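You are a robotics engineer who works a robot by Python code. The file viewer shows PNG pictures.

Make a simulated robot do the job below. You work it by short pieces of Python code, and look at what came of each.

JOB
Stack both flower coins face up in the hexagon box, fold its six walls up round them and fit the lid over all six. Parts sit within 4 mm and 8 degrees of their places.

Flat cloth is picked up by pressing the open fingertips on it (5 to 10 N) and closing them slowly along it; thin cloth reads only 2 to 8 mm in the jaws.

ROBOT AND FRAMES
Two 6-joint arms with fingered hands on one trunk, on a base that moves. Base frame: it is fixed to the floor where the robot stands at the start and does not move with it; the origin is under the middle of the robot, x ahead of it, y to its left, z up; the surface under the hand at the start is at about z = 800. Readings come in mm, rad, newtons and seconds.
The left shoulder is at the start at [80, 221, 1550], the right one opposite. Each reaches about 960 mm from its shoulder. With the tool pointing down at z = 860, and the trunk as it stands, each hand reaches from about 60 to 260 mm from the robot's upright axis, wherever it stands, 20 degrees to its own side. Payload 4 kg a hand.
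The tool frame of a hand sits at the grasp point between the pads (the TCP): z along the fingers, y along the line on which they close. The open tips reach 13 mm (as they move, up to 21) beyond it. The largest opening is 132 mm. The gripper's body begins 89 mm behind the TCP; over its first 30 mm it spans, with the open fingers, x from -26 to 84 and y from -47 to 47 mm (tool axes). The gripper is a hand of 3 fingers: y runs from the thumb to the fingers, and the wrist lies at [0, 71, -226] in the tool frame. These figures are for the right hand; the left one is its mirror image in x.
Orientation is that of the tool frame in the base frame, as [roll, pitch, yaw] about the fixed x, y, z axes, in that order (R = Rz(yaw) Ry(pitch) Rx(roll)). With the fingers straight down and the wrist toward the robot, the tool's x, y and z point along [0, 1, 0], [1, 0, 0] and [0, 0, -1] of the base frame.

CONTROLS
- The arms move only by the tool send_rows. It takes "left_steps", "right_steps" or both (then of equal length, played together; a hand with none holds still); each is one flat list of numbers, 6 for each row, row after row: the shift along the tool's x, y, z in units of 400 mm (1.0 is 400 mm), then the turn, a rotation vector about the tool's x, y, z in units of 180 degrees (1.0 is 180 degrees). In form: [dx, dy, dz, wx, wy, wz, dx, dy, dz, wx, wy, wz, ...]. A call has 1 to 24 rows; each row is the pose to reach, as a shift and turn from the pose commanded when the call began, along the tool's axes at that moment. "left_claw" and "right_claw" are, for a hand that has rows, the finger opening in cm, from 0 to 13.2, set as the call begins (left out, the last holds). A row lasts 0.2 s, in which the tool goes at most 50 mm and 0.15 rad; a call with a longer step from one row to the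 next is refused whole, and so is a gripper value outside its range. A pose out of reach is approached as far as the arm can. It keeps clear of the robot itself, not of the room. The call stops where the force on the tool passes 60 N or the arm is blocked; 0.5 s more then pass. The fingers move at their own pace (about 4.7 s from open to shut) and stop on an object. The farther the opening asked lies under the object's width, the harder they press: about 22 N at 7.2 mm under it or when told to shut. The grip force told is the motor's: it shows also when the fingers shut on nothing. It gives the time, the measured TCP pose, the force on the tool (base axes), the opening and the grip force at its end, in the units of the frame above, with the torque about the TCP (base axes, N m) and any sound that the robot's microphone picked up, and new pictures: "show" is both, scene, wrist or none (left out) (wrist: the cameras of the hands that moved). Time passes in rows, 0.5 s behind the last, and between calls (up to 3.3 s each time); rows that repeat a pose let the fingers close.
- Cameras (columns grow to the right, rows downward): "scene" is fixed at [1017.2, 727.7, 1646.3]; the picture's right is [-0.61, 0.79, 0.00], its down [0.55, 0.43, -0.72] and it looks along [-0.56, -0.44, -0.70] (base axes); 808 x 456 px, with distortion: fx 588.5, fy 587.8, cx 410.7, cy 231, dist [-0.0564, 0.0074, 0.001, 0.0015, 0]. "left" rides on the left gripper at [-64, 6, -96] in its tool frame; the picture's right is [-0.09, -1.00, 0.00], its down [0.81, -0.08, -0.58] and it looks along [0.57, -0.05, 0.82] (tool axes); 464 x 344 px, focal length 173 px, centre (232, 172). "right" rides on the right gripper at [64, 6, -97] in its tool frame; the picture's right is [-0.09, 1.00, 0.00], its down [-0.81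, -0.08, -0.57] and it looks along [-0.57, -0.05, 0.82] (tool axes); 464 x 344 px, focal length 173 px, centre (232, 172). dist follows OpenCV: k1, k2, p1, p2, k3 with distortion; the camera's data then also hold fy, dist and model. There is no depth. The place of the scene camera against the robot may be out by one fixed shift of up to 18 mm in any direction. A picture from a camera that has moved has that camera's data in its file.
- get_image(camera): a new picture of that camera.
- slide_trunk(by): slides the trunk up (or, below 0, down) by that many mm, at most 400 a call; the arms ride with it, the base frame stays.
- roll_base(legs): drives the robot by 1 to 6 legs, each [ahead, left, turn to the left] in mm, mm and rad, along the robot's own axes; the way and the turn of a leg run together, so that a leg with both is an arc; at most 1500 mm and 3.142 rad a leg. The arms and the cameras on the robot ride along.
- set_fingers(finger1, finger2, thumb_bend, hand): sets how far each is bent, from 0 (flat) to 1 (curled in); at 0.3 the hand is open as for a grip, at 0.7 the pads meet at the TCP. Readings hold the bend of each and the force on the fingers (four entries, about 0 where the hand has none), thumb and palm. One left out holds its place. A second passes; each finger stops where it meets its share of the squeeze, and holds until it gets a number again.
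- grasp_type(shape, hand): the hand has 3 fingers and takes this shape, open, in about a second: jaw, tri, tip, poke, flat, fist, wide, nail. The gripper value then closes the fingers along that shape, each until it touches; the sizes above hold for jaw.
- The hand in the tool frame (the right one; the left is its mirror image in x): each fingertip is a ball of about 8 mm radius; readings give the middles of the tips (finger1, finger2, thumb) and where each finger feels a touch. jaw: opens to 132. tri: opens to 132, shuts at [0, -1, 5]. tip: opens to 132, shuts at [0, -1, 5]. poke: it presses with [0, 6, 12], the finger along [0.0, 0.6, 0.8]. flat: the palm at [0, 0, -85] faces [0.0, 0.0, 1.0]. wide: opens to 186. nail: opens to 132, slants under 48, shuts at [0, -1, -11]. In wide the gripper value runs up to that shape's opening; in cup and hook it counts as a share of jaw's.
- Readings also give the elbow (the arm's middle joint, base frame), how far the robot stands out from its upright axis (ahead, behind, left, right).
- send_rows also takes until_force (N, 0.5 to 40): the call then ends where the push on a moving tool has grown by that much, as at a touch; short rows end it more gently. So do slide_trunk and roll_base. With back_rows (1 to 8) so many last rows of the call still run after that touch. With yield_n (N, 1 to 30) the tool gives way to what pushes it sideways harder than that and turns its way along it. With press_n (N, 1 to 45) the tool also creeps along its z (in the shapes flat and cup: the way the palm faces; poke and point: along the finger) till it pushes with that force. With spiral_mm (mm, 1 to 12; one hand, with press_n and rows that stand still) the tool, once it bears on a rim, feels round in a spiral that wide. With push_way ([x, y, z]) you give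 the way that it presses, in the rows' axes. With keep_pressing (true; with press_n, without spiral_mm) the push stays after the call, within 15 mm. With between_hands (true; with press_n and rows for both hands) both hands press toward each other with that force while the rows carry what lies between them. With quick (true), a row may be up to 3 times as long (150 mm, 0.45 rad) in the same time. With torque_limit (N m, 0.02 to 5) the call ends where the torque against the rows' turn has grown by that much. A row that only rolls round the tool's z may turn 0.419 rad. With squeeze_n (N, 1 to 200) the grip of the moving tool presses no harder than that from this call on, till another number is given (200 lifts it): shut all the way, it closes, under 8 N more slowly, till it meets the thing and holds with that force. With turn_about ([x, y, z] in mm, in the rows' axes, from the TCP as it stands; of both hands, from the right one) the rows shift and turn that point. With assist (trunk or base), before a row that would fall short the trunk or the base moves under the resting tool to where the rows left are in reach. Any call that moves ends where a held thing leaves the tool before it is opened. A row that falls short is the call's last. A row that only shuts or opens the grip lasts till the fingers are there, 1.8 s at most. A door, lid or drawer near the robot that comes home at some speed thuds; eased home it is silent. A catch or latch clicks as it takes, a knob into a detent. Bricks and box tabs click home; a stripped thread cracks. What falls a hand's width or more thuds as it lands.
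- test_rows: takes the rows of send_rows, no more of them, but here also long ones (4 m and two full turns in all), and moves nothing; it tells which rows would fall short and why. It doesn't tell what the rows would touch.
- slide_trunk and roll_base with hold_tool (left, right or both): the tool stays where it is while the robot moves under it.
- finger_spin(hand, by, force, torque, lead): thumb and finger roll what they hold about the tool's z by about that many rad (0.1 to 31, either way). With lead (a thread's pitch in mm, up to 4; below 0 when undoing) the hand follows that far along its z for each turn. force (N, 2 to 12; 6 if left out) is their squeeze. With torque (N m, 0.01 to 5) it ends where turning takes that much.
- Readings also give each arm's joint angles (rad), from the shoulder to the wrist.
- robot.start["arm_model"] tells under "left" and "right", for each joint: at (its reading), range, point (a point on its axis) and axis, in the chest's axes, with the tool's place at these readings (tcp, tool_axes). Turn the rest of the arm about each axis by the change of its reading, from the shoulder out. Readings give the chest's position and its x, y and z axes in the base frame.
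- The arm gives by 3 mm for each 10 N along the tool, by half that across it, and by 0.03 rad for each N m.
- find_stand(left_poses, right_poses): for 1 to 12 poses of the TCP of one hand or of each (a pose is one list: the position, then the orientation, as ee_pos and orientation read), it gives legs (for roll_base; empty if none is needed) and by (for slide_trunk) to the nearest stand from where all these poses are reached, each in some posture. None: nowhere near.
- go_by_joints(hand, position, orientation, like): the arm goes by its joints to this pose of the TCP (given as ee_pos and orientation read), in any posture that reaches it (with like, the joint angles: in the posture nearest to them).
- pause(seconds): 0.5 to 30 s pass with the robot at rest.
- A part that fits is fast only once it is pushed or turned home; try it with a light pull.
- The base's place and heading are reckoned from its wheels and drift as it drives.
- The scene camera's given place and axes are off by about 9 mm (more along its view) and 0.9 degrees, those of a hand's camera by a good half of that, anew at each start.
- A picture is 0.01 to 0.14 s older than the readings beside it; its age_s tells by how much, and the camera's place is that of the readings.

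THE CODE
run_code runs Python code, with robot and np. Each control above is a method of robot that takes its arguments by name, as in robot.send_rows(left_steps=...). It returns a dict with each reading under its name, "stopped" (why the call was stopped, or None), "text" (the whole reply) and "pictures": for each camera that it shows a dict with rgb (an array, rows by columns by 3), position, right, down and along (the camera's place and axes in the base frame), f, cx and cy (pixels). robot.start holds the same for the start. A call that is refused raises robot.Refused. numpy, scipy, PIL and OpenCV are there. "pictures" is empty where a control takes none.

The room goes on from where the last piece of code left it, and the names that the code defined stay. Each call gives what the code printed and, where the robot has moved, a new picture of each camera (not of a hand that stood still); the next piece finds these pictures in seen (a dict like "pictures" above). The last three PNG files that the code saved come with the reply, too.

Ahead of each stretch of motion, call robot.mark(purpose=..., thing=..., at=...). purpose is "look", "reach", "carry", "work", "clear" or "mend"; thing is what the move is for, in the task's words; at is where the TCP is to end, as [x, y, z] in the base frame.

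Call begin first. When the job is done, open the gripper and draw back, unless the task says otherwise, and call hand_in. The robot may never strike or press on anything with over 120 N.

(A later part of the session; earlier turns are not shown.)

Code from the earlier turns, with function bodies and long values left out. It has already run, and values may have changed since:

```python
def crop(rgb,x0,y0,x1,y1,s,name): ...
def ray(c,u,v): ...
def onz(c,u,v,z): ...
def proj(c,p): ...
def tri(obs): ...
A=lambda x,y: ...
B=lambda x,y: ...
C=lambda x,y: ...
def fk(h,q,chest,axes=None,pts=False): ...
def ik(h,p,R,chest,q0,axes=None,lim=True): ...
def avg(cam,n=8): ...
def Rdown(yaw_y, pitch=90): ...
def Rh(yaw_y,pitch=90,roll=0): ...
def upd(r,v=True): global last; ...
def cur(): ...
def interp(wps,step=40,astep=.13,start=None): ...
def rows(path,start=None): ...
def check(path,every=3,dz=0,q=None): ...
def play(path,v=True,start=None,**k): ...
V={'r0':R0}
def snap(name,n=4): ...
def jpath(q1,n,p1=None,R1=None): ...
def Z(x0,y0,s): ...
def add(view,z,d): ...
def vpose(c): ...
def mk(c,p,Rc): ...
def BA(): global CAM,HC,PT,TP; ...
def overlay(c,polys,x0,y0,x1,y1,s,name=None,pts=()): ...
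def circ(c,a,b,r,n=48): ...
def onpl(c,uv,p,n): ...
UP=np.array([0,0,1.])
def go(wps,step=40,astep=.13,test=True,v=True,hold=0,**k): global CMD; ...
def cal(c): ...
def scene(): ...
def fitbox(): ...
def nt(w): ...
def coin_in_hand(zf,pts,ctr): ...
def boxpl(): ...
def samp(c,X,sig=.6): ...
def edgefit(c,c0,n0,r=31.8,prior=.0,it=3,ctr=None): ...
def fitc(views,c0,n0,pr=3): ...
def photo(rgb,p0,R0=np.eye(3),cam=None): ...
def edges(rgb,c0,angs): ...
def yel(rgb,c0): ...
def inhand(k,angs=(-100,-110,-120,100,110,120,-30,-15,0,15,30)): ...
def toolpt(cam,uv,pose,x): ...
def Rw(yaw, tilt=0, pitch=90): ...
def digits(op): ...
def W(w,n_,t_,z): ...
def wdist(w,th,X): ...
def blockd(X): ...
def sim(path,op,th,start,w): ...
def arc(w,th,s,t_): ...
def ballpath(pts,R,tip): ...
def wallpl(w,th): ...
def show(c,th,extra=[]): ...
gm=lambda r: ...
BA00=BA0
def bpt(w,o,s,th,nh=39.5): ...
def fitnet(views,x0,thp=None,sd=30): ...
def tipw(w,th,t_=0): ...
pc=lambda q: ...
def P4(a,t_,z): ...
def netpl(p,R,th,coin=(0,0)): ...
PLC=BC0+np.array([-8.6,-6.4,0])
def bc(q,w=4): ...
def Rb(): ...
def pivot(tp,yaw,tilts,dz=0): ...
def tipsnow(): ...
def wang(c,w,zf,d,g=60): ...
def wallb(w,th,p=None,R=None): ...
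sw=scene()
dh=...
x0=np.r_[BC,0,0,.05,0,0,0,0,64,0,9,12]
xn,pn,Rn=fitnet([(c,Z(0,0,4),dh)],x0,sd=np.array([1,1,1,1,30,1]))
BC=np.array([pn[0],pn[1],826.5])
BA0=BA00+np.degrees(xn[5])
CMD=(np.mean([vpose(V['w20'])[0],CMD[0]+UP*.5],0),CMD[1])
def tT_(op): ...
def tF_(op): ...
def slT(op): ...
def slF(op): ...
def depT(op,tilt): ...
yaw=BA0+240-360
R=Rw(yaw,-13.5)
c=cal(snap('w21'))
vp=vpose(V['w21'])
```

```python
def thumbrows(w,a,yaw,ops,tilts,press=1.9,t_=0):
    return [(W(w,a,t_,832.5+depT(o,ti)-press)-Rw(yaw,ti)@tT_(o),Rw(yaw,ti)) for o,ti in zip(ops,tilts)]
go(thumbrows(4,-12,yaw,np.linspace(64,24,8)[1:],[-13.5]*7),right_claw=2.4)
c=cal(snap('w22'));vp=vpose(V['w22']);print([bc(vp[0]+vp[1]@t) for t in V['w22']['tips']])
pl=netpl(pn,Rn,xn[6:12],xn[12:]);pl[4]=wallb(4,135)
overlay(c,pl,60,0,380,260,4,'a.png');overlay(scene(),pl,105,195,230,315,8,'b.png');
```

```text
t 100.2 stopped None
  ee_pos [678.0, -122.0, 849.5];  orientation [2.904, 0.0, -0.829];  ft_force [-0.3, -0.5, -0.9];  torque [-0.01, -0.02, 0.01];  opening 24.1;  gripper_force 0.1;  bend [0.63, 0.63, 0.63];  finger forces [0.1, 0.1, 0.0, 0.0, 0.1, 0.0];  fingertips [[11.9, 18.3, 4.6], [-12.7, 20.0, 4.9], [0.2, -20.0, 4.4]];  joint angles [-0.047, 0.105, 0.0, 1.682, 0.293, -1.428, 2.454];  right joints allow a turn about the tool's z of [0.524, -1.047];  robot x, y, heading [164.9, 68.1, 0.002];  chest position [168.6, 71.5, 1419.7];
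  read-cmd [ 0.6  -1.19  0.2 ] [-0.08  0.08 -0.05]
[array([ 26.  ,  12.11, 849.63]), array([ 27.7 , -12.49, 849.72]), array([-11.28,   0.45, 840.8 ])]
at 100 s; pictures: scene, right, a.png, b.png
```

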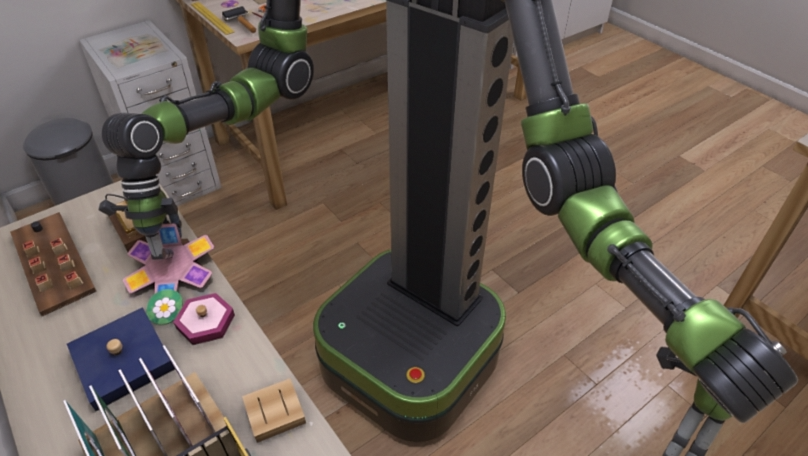

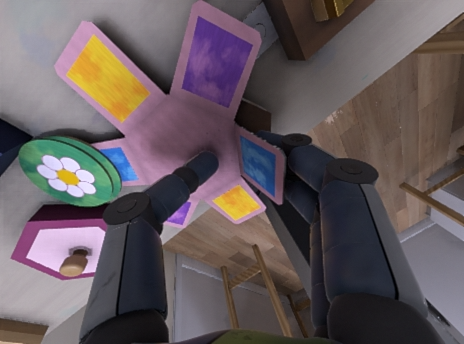

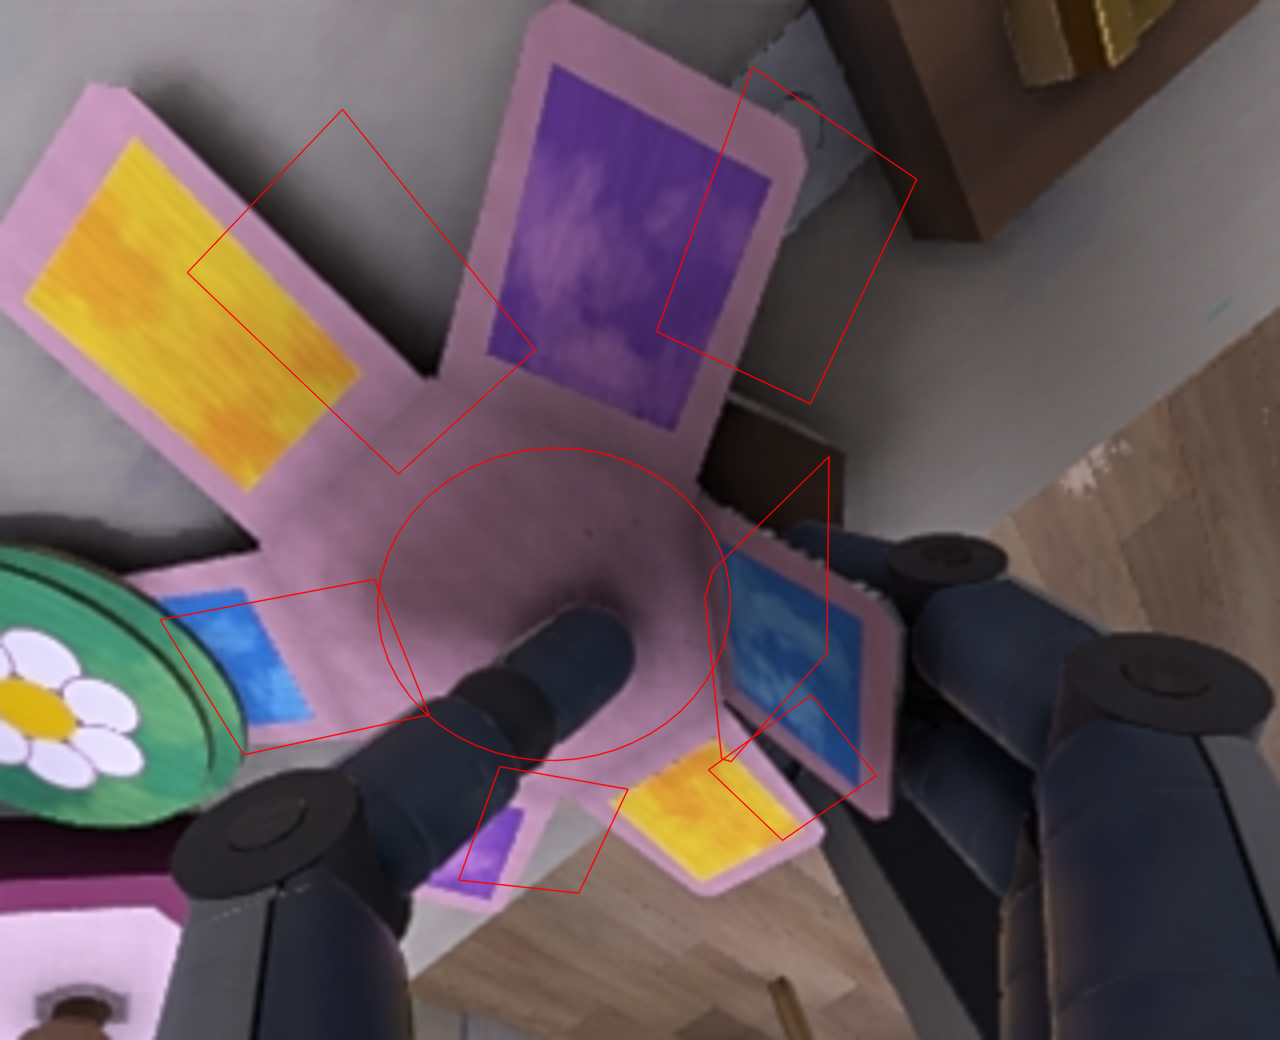

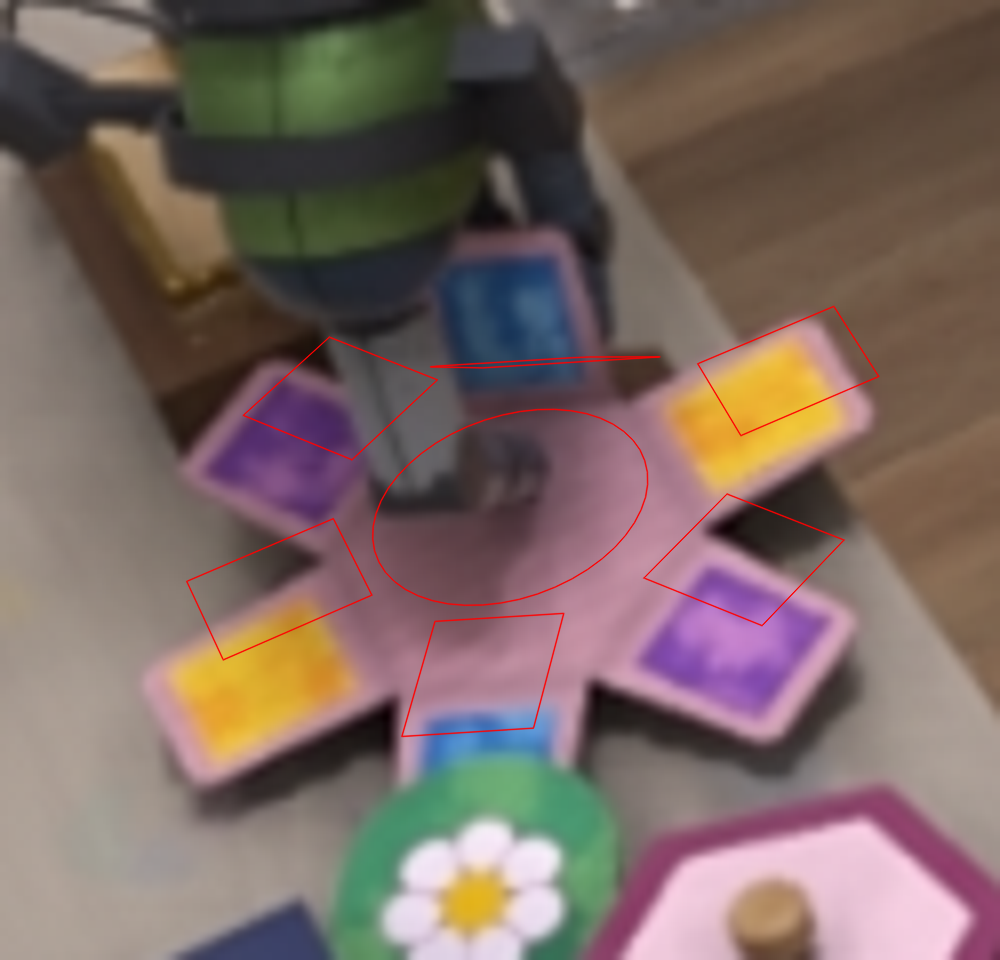

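```python
c=cal(snap('w23'));sw=scene()
overlay(c,[],0,0,320,290,4,'a.png');overlay(sw,[],100,215,240,350,8,'b.png');
```

```text
at 100 s; pictures: a.png, b.png
```

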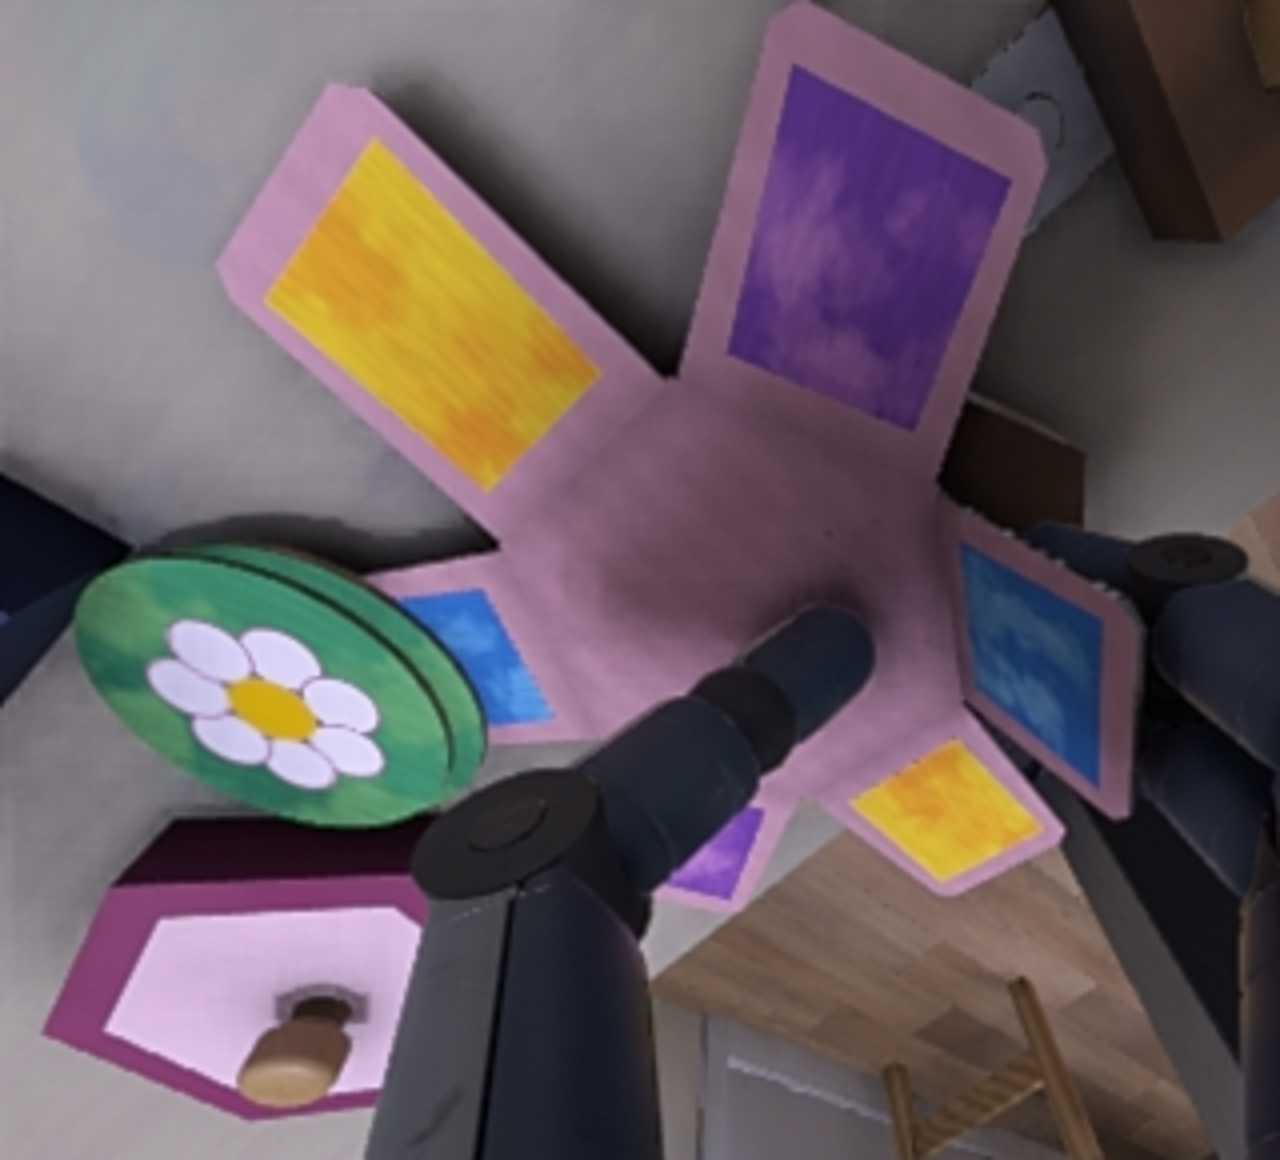

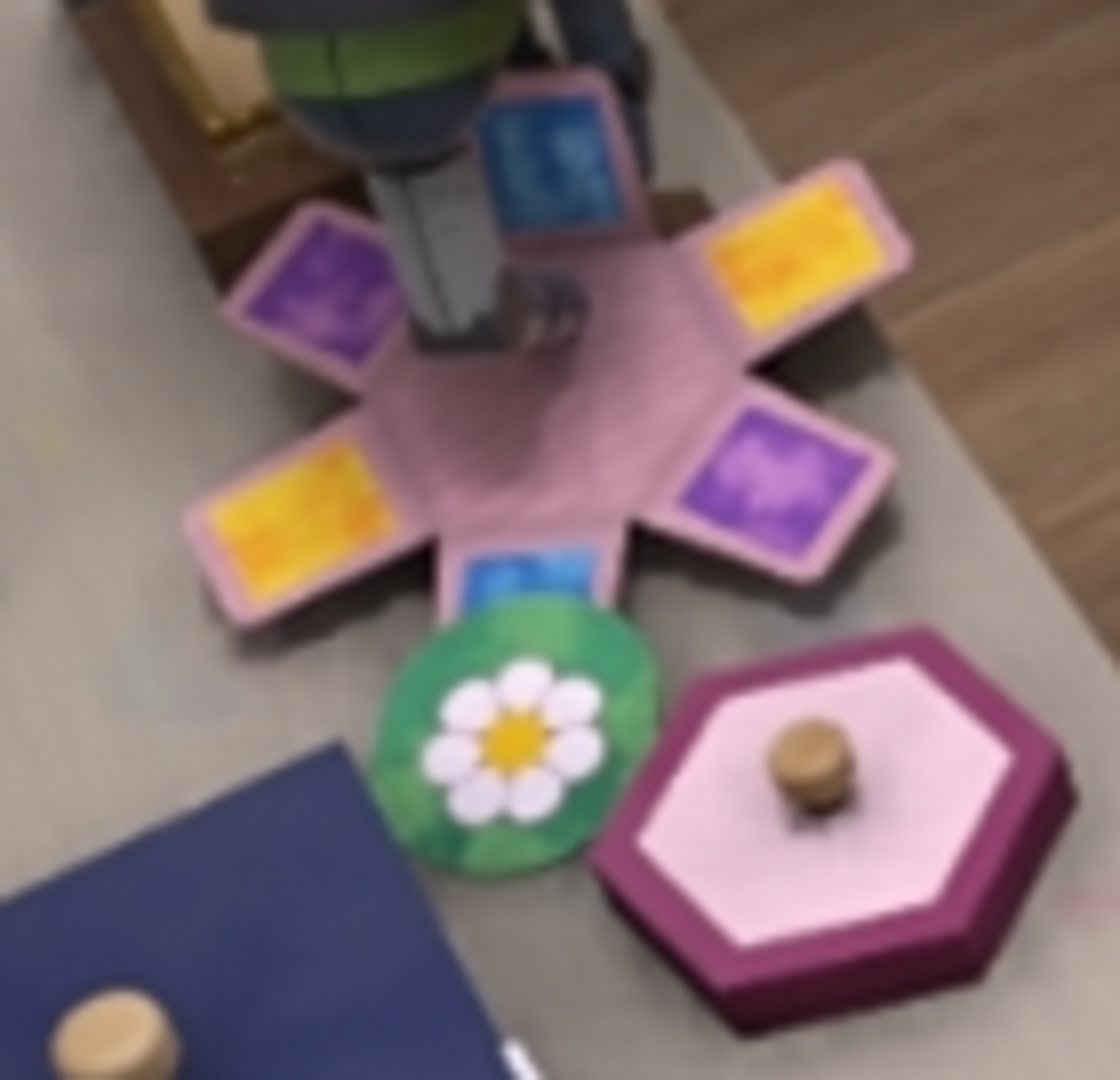

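```python
dh={(5,1,1):(793,64),(5,1,-1):(1012,181),(5,0,1):(726,353),(5,0,-1):(913,432),(0,1,-1):(375,136),(0,1,1):(263,301),(0,0,-1):(602,374),(0,0,1):(487,493),(1,0,-1):(484,589),(1,0,1):(555,720),(2,0,1):(765,808),(2,1,1):(730,901),(3,0,1):(956,739),(3,0,-1):(848,802),(3,1,1):(1043,830),(3,1,-1):(944,881),(4,0,1):(958,540),(4,0,-1):(974,677),(4,1,1):(1102,620),(4,1,-1):(1099,787)}
ds={(0,1,-1):(202,524),(0,1,1):(252,603),(0,0,1):(402,526),(0,0,-1):(349,439),(1,0,-1):(466,556),(1,0,1):(596,547),(2,0,1):(752,404),(2,0,-1):(675,501),(2,1,1):(873,462),(2,1,-1):(800,561),(3,1,1):(836,175),(3,1,-1):(887,256),(3,0,-1):(754,337),(3,0,1):(700,254),(5,1,-1):(318,215),(5,1,1):(242,305),(5,0,1):(356,367),(4,1,-1):(599,93),(4,0,-1):(627,224)}
x0=np.r_[BC+[18,18,3],-.15,.2,.05,0,0,0,0,64,0,0,0]
xn,pn,Rn=fitnet([(c,Z(0,0,4),dh),(sw,Z(100,215,8),ds)],x0);print('box',bc(pn),'plinth',bc(PLC))
for w in range(6): print(w,bc(pn+Rn@tipw(w,xn[6+w])))
cc,cn,e=fitc([(c,Z(0,0,4),[(76,615),(175,556),(445,760),(330,826),(150,735),(350,628)],(273,709)),(sw,Z(100,215,8),[(372,770),(490,877),(659,700),(410,660)],(513,741))],np.array([765,-40,812.]),UP)
print('top coin',cc,bc(cc),cn,np.degrees(np.arccos(cn[2])),e)
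for p in[(1086,455),(972,402)]:print('plinth edge',onz(c,*Z(0,0,4)(*p),825)-PLC)
print('lid',[onz(sw,*Z(100,215,8)(*p),820.5) for p in [(722,696),(910,658),(1014,758),(937,903),(741,947),(636,841)]])
print('blue',[onz(sw,*Z(100,215,8)(*p),826.7) for p in [(341,739),(500,1035),(0,908)]])
```

```text
centre [701.5  -99.43 827.95] shift [12.29 13.93  1.45] tilt 11.5 toward 45.0 rot [-7.82  8.39  4.47] walls [-1.63 -5.83 -0.13  2.17 63.54  1.88] coin [0. 0.] rms 0.44
box [-25.04   0.54 827.95] plinth [  4.1    1.39 826.5 ]
0 [-69.12  74.11 818.36]
1 [-108.41   -1.69  806.2 ]
2 [-65.22 -75.31 818.99]
3 [ 18.94 -73.01 837.98]
4 [ 25.77   1.76 881.  ]
5 [ 14.84  76.36 838.31]
top coin [767.2  -32.82 811.75] [-118.49   -4.1   811.75] [0.21 0.19 0.96] 16.28312757113786 0.5714056386754176
plinth edge [-15.44 -41.    -1.5 ]
plinth edge [  9.03 -35.9   -1.5 ]
lid [array([732.17,   2.04, 820.5 ]), array([699.  ,  26.76, 820.5 ]), array([703.12,  67.55, 820.5 ]), array([739.18,  85.2 , 820.5 ]), array([772.67,  61.19, 820.5 ]), array([769.19,  20.12, 820.5 ])]
blue [array([794.46, -49.69, 826.7 ]), array([820.08,  44.41, 826.7 ]), array([867.77, -68.64, 826.7 ])]
at 100 s; pictures: none, as the robot has not moved
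```

```python
CMD=(np.mean([vpose(V['w23'])[0],CMD[0]],0),CMD[1]);n_,t_=nt(4)
RU=Rw(-112,-21);tU=tT_(132)
over=np.array([794.5,-1,850.])
robot.mark(purpose='mend',thing='flower coins',at=(over-UP*40-RU@tU).tolist())
g=CMD[0]
go([(g+UP*2.4+n_*1.5,None,1),(g+UP*12+n_*11,None,7),(g+UP*58+n_*14,None,23)],v=False)
go([(over+UP*42-RU@tU,RU,9),(over-RU@tU,RU,5)],right_claw=13.2)
c=cal(snap('m0'));sw=scene();vp=vpose(V['m0']);print([vp[0]+vp[1]@t for t in V['m0']['tips']])
overlay(c,[],40,20,360,260,4,'a.png');overlay(sw,[],100,215,240,350,8,'b.png');
```

```text
read-cmd [ 0.21 -1.05  0.46] [-0.08  0.08 -0.05]
t 107.5 stopped None
  ee_pos [769.0, -66.7, 879.6];  orientation [2.776, 0.001, -0.384];  ft_force [-0.4, -0.1, -0.8];  torque [0.04, 0.0, 0.01];  opening 131.9;  gripper_force 0.1;  bend [0.3, 0.3, 0.26];  finger forces [0.1, 0.1, 0.0, 0.0, 0.1, 0.0];  fingertips [[12.3, 74.6, 5.2], [-11.7, 74.5, 4.8], [0.6, -74.7, 4.5]];  joint angles [-0.187, 0.435, 0.0, 1.309, 0.281, -1.56, 2.161];  right joints allow a turn about the tool's z of [0.873, -1.047];  robot x, y, heading [164.9, 68.1, 0.002];  chest position [169.5, 71.8, 1418.7];
  read-cmd [ 0.07 -2.4  -1.  ] [ 0.07  0.03 -0.  ]
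[array([ 752.98, -137.15,  901.14]), array([ 730.82, -127.93,  901.5 ]), array([794.5 ,  -3.24, 848.49])]
at 107 s; pictures: scene, right, a.png, b.png
```

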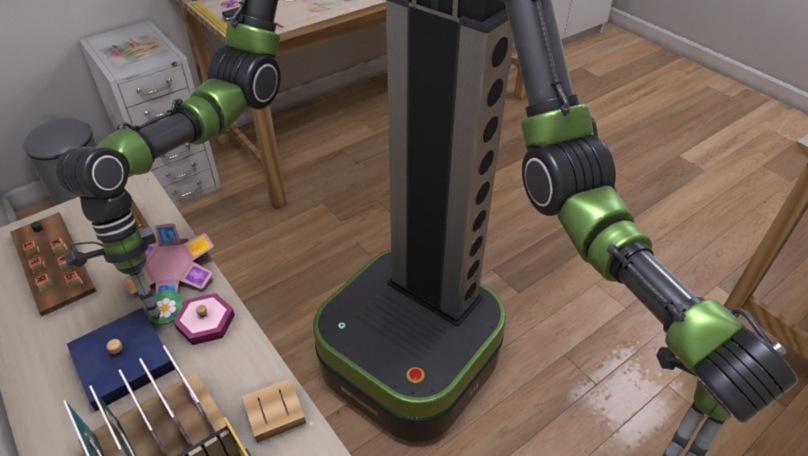

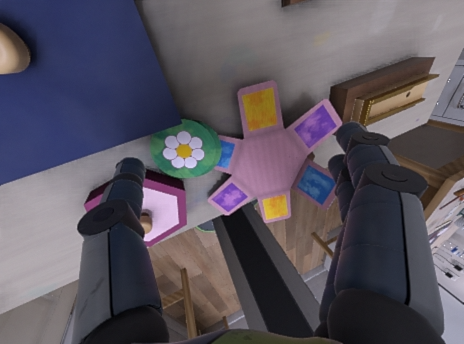

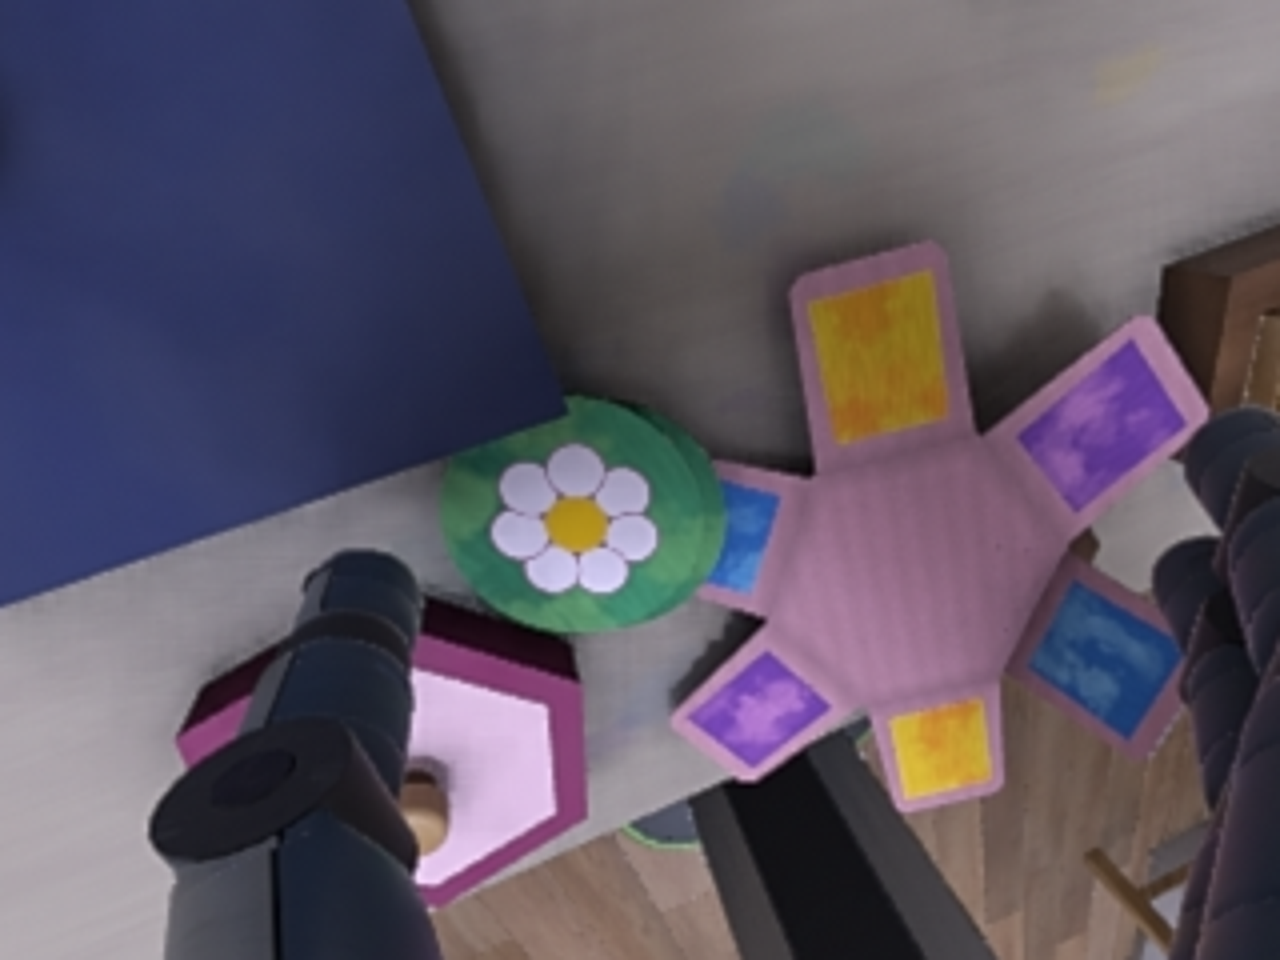

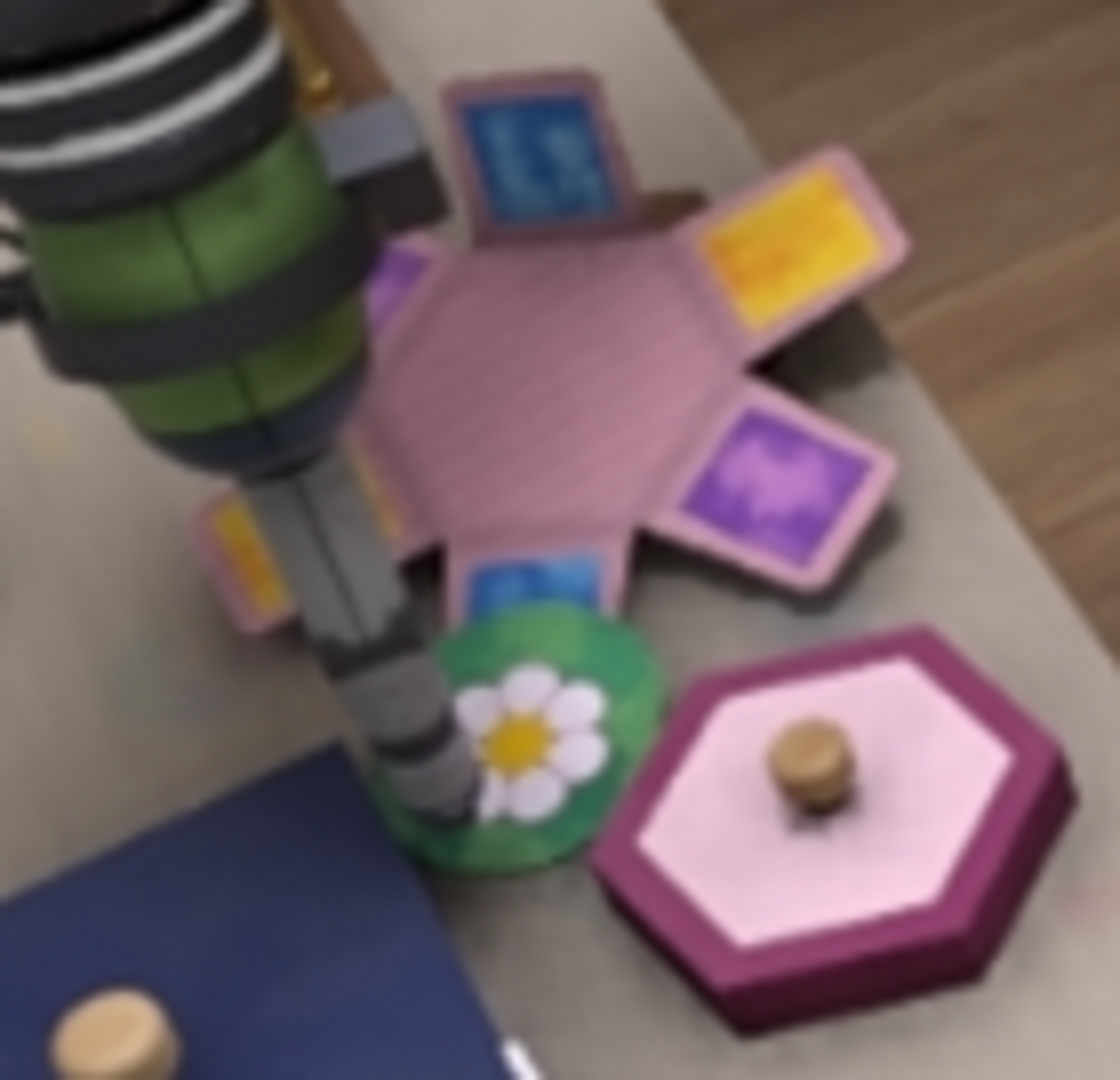

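```python
zz=Z(40,20,4)
dh={(0,1,1):(807,301),(0,1,-1):(932,268),(0,0,1):(837,446),(0,0,-1):(950,418),(5,1,1):(1132,337),(5,1,-1):(1186,421),(5,0,1):(1016,436),(5,0,-1):(1075,514),(1,0,-1):(783,493),(1,0,1):(753,595),(2,0,-1):(767,648),(2,0,1):(832,707),(2,1,-1):(687,716),(2,1,1):(750,767),(3,0,-1):(889,716),(3,0,1):(982,697),(3,1,-1):(906,800),(3,1,1):(993,781),(4,0,1):(1077,579),(4,0,-1):(1026,668),(4,1,-1):(1126,740)}
ds={(4,1,1):(459,101),(4,1,-1):(588,91),(4,0,-1):(621,218),(4,0,1):(488,229),(3,1,1):(828,163),(3,1,-1):(884,246),(3,0,-1):(753,335),(3,0,1):(697,250),(2,0,1):(753,404),(2,0,-1):(680,508),(2,1,1):(876,464),(2,1,-1):(807,570),(1,0,-1):(472,563),(1,0,1):(604,552)}
xn,pn,Rn=fitnet([(c,zz,dh),(sw,Z(100,215,8),ds)],xn)
xh,ph,Rhh=fitnet([(c,zz,dh)],xn,sd=2)
print('tip1',pn+Rn@tipw(1,0))
cc,cn,e=fitc([(c,zz,[(441,510),(580,632),(580,397),(480,598),(690,480)],(576,524)),(sw,Z(100,215,8),[(490,874),(400,830)],(519,744))],cc,cn)
print('top coin',cc,cn,np.degrees(np.arccos(cn[2])),e)
print('blue',[onz(c,*zz(*p),826.7) for p in[(568,413),(0,606)]],'lid',[onz(c,*zz(*p),820.5) for p in[(583,685),(587,820),(176,739),(546,707)]])
```

```text
centre [ 700.86 -100.02  828.42] shift [11.65 13.35  1.91] tilt 17.5 toward 46.0 rot [-11.97  12.72   4.62] walls [-0.76  3.33 -0.99  3.01 63.5  -2.49] coin [ 0. -0.] rms 0.37
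centre [ 700.52 -100.11  828.07] shift [11.31 13.25  1.57] tilt 17.8 toward 45.0 rot [-12.06  13.07   4.5 ] walls [-0.86  3.34 -0.97  2.64 63.34 -2.47] coin [0. 0.] rms 0.29
tip1 [759.84 -42.58 802.53]
top coin [765.55 -32.71 808.69] [0.13 0.12 0.98] 10.164093155411592 0.4098007003821146
blue [array([794.67, -49.53, 826.7 ]), array([823.01,  53.34, 826.7 ])] lid [array([732.06,  -8.04, 820.5 ]), array([689.67,  21.82, 820.5 ]), array([782.54,  65.02, 820.5 ]), array([732.97,   3.32, 820.5 ])]
at 107 s; pictures: none, as the robot has not moved
```

```python
CMD=(vp[0]*.7+CMD[0]*.3,RU)
ua=np.radians(44.3);U=np.array([np.cos(ua),np.sin(ua),0]);Ut=np.array([-U[1],U[0],0]);BX=np.array([700.7,-100.1,0])
def RPT(u,t,z): return BX+U*u+Ut*t+UP*z
def rc(q): return np.array([(q-BX)@U,(q-BX)@Ut,q[2]])
print(rc(cc),rc(CMD[0]+RU@tU))
go([(RPT(135,5.5,816)-RU@tU,RU,12),(RPT(134,5,809.5)-RU@tU,RU,3.5),(RPT(106,4,809.5)-RU@tU,RU,4)])
def lookpush(name):
    global c,sw,vp
    c=cal(snap(name));sw=scene();vp=vpose(V[name]);print('thumb',rc(vp[0]+vp[1]@V[name]['tips'][2]))
    overlay(c,netpl(pn,Rn,xn[6:12])[:6],80,40,340,235,5,'a.png');overlay(sw,netpl(pn,Rn,xn[6:12])[:6],100,215,240,350,8,'b.png')
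lookpush('m1')
```

```text
[ 93.48   2.94 808.69] [135.14   4.71 849.14]
t 110.4 stopped None
  ee_pos [748.1, -86.4, 841.1];  orientation [2.778, -0.001, -0.383];  ft_force [1.2, 0.2, -0.1];  torque [0.04, -0.02, -0.01];  opening 131.9;  gripper_force 0.1;  bend [0.3, 0.3, 0.26];  finger forces [0.1, 0.0, 0.0, 0.0, 0.0, 0.0];  fingertips [[12.3, 74.6, 5.2], [-11.7, 74.5, 4.8], [0.6, -74.7, 4.5]];  joint angles [-0.155, 0.36, 0.0, 1.311, 0.288, -1.496, 2.112];  right joints allow a turn about the tool's z of [0.873, -1.222];  robot x, y, heading [164.9, 68.1, 0.002];  chest position [169.2, 71.7, 1418.7];
  read-cmd [-0.1  0.1  1. ] [ 0.13 -0.12  0.06]
thumb [106.08   3.98 810.25]
at 111 s; pictures: scene, right, a.png, b.png
```

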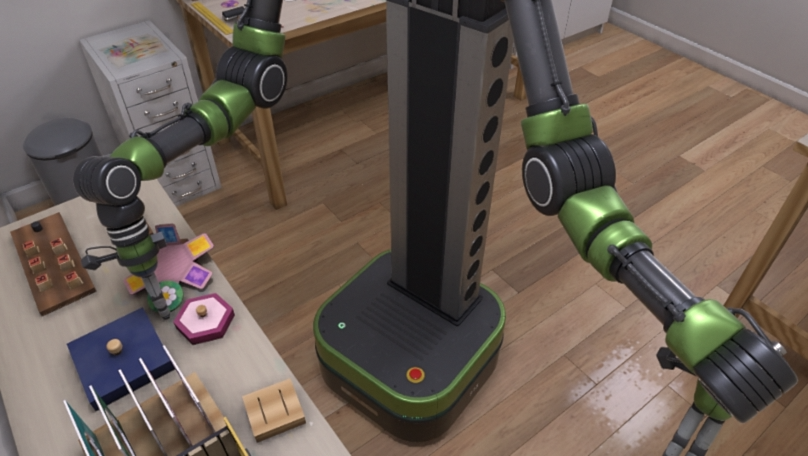

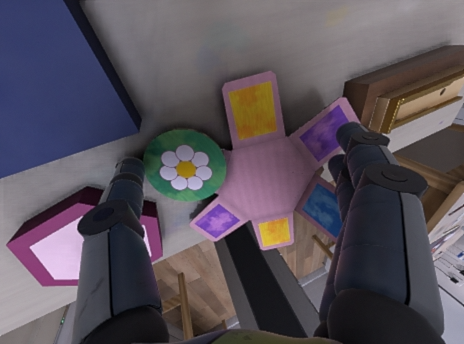

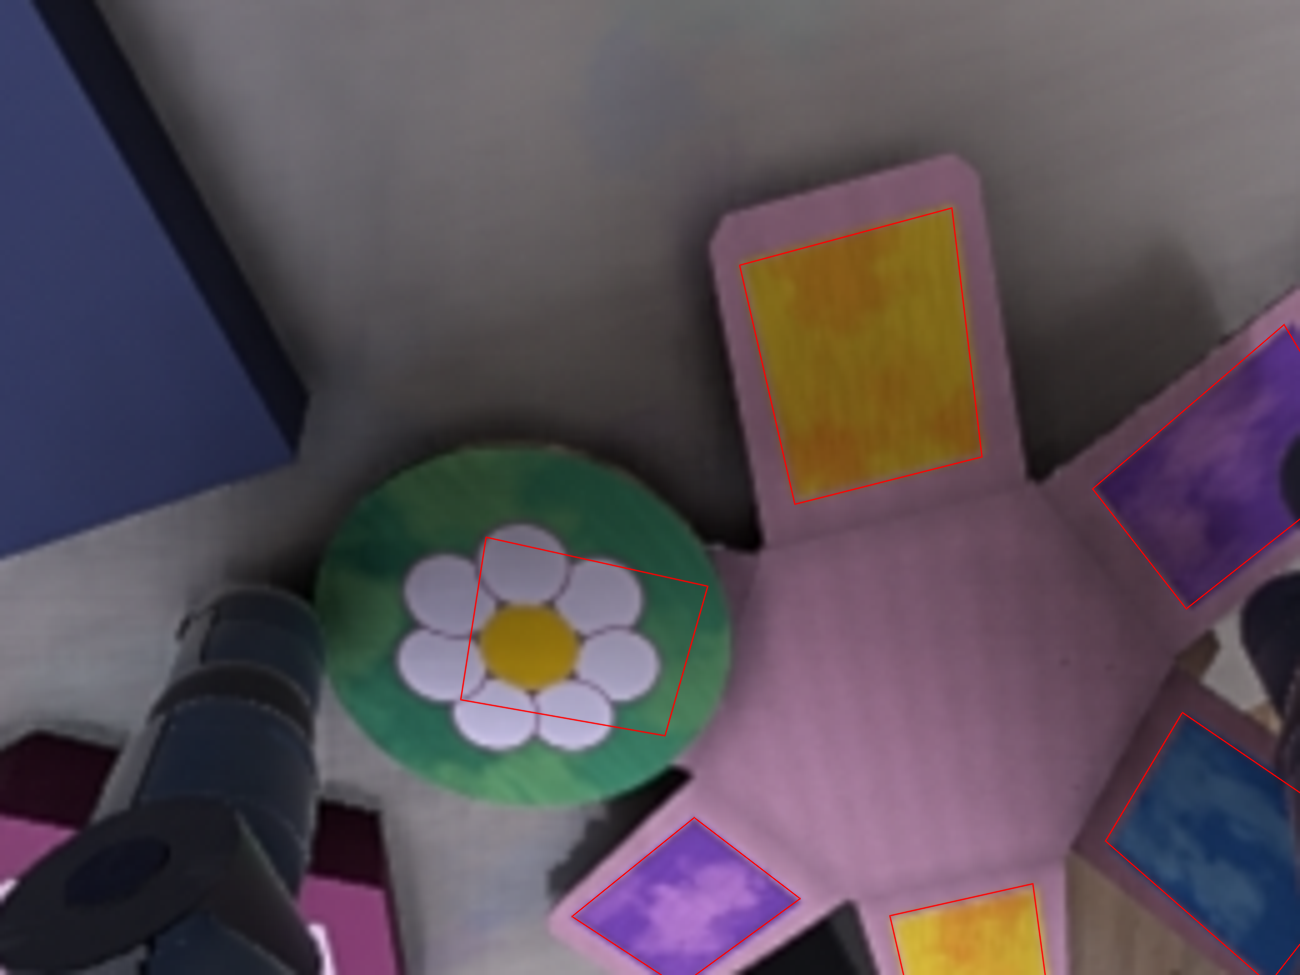

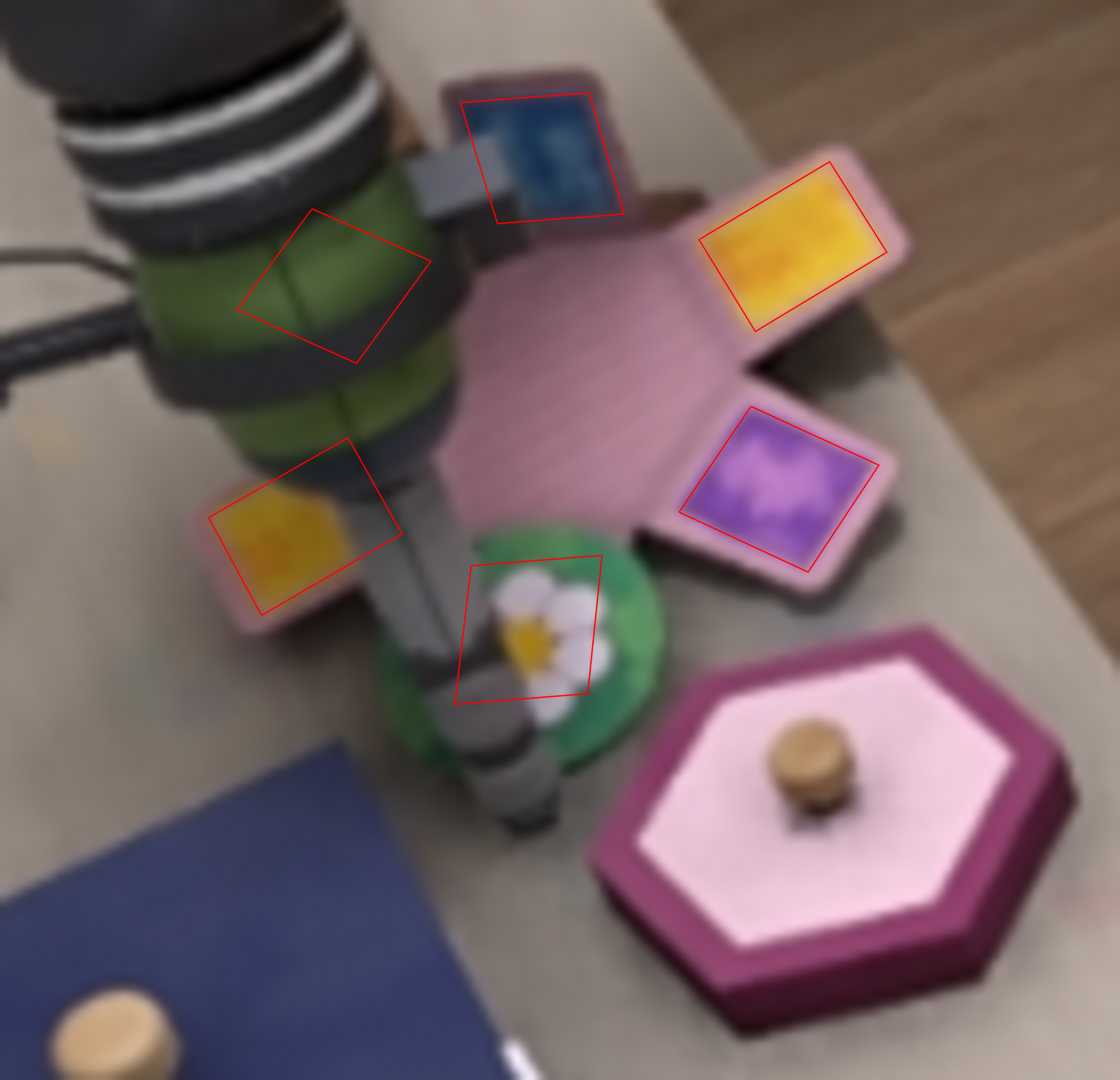

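```python
def yel2(c,p,rad=15):
    u,v=proj(c,p)[0];im=c['rgb'].astype(float);yy,xx=np.mgrid[:im.shape[0],:im.shape[1]]
    for i in range(3):
        w=np.clip(((im[...,0]-im[...,2])/(im[...,0]+10)-.25)/.35,0,1)*(np.hypot(xx-u,yy-v)<rad);u,v=(w*xx).sum()/w.sum(),(w*yy).sum()/w.sum()
    return u,v
ramp=lambda u:828.2-.317*u
def coinramp(u0):
    p=RPT(u0,2,ramp(u0)+6.3);return rc(onpl(c,yel2(c,p),p,Rn[:,2]))
q=coinramp(69);print('coin',q)
tt=q[1]*1.0+.3
go([(RPT(88,(4+tt)/2,809.5)-RU@tU,RU,4.5),(RPT(72,tt,ramp(72)+8.9)-RU@tU,RU,4)])
lookpush('m2');print('coin',coinramp(36))
```

```text
coin [ 69.41   0.26 812.51]
t 113.2 stopped None
  ee_pos [726.3, -113.7, 846.1];  orientation [2.776, -0.001, -0.383];  ft_force [-0.4, 0.5, -0.1];  torque [0.0, -0.01, 0.0];  opening 131.9;  gripper_force 0.0;  bend [0.3, 0.3, 0.26];  finger forces [0.0, 0.0, 0.0, 0.1, 0.1, 0.0];  fingertips [[12.3, 74.6, 5.2], [-11.7, 74.5, 4.8], [0.6, -74.7, 4.5]];  joint angles [-0.106, 0.291, 0.0, 1.428, 0.295, -1.555, 2.079];  right joints allow a turn about the tool's z of [0.873, -0.873];  robot x, y, heading [164.9, 68.1, 0.002];  chest position [169.2, 71.7, 1418.7];
  read-cmd [ 0.04 -0.99  1.23] [ 0.03 -0.07  0.06]
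thumb [ 71.29  -0.49 814.83]
coin [ 37.18  -7.45 822.78]
at 113 s; pictures: scene, right, a.png, b.png
```

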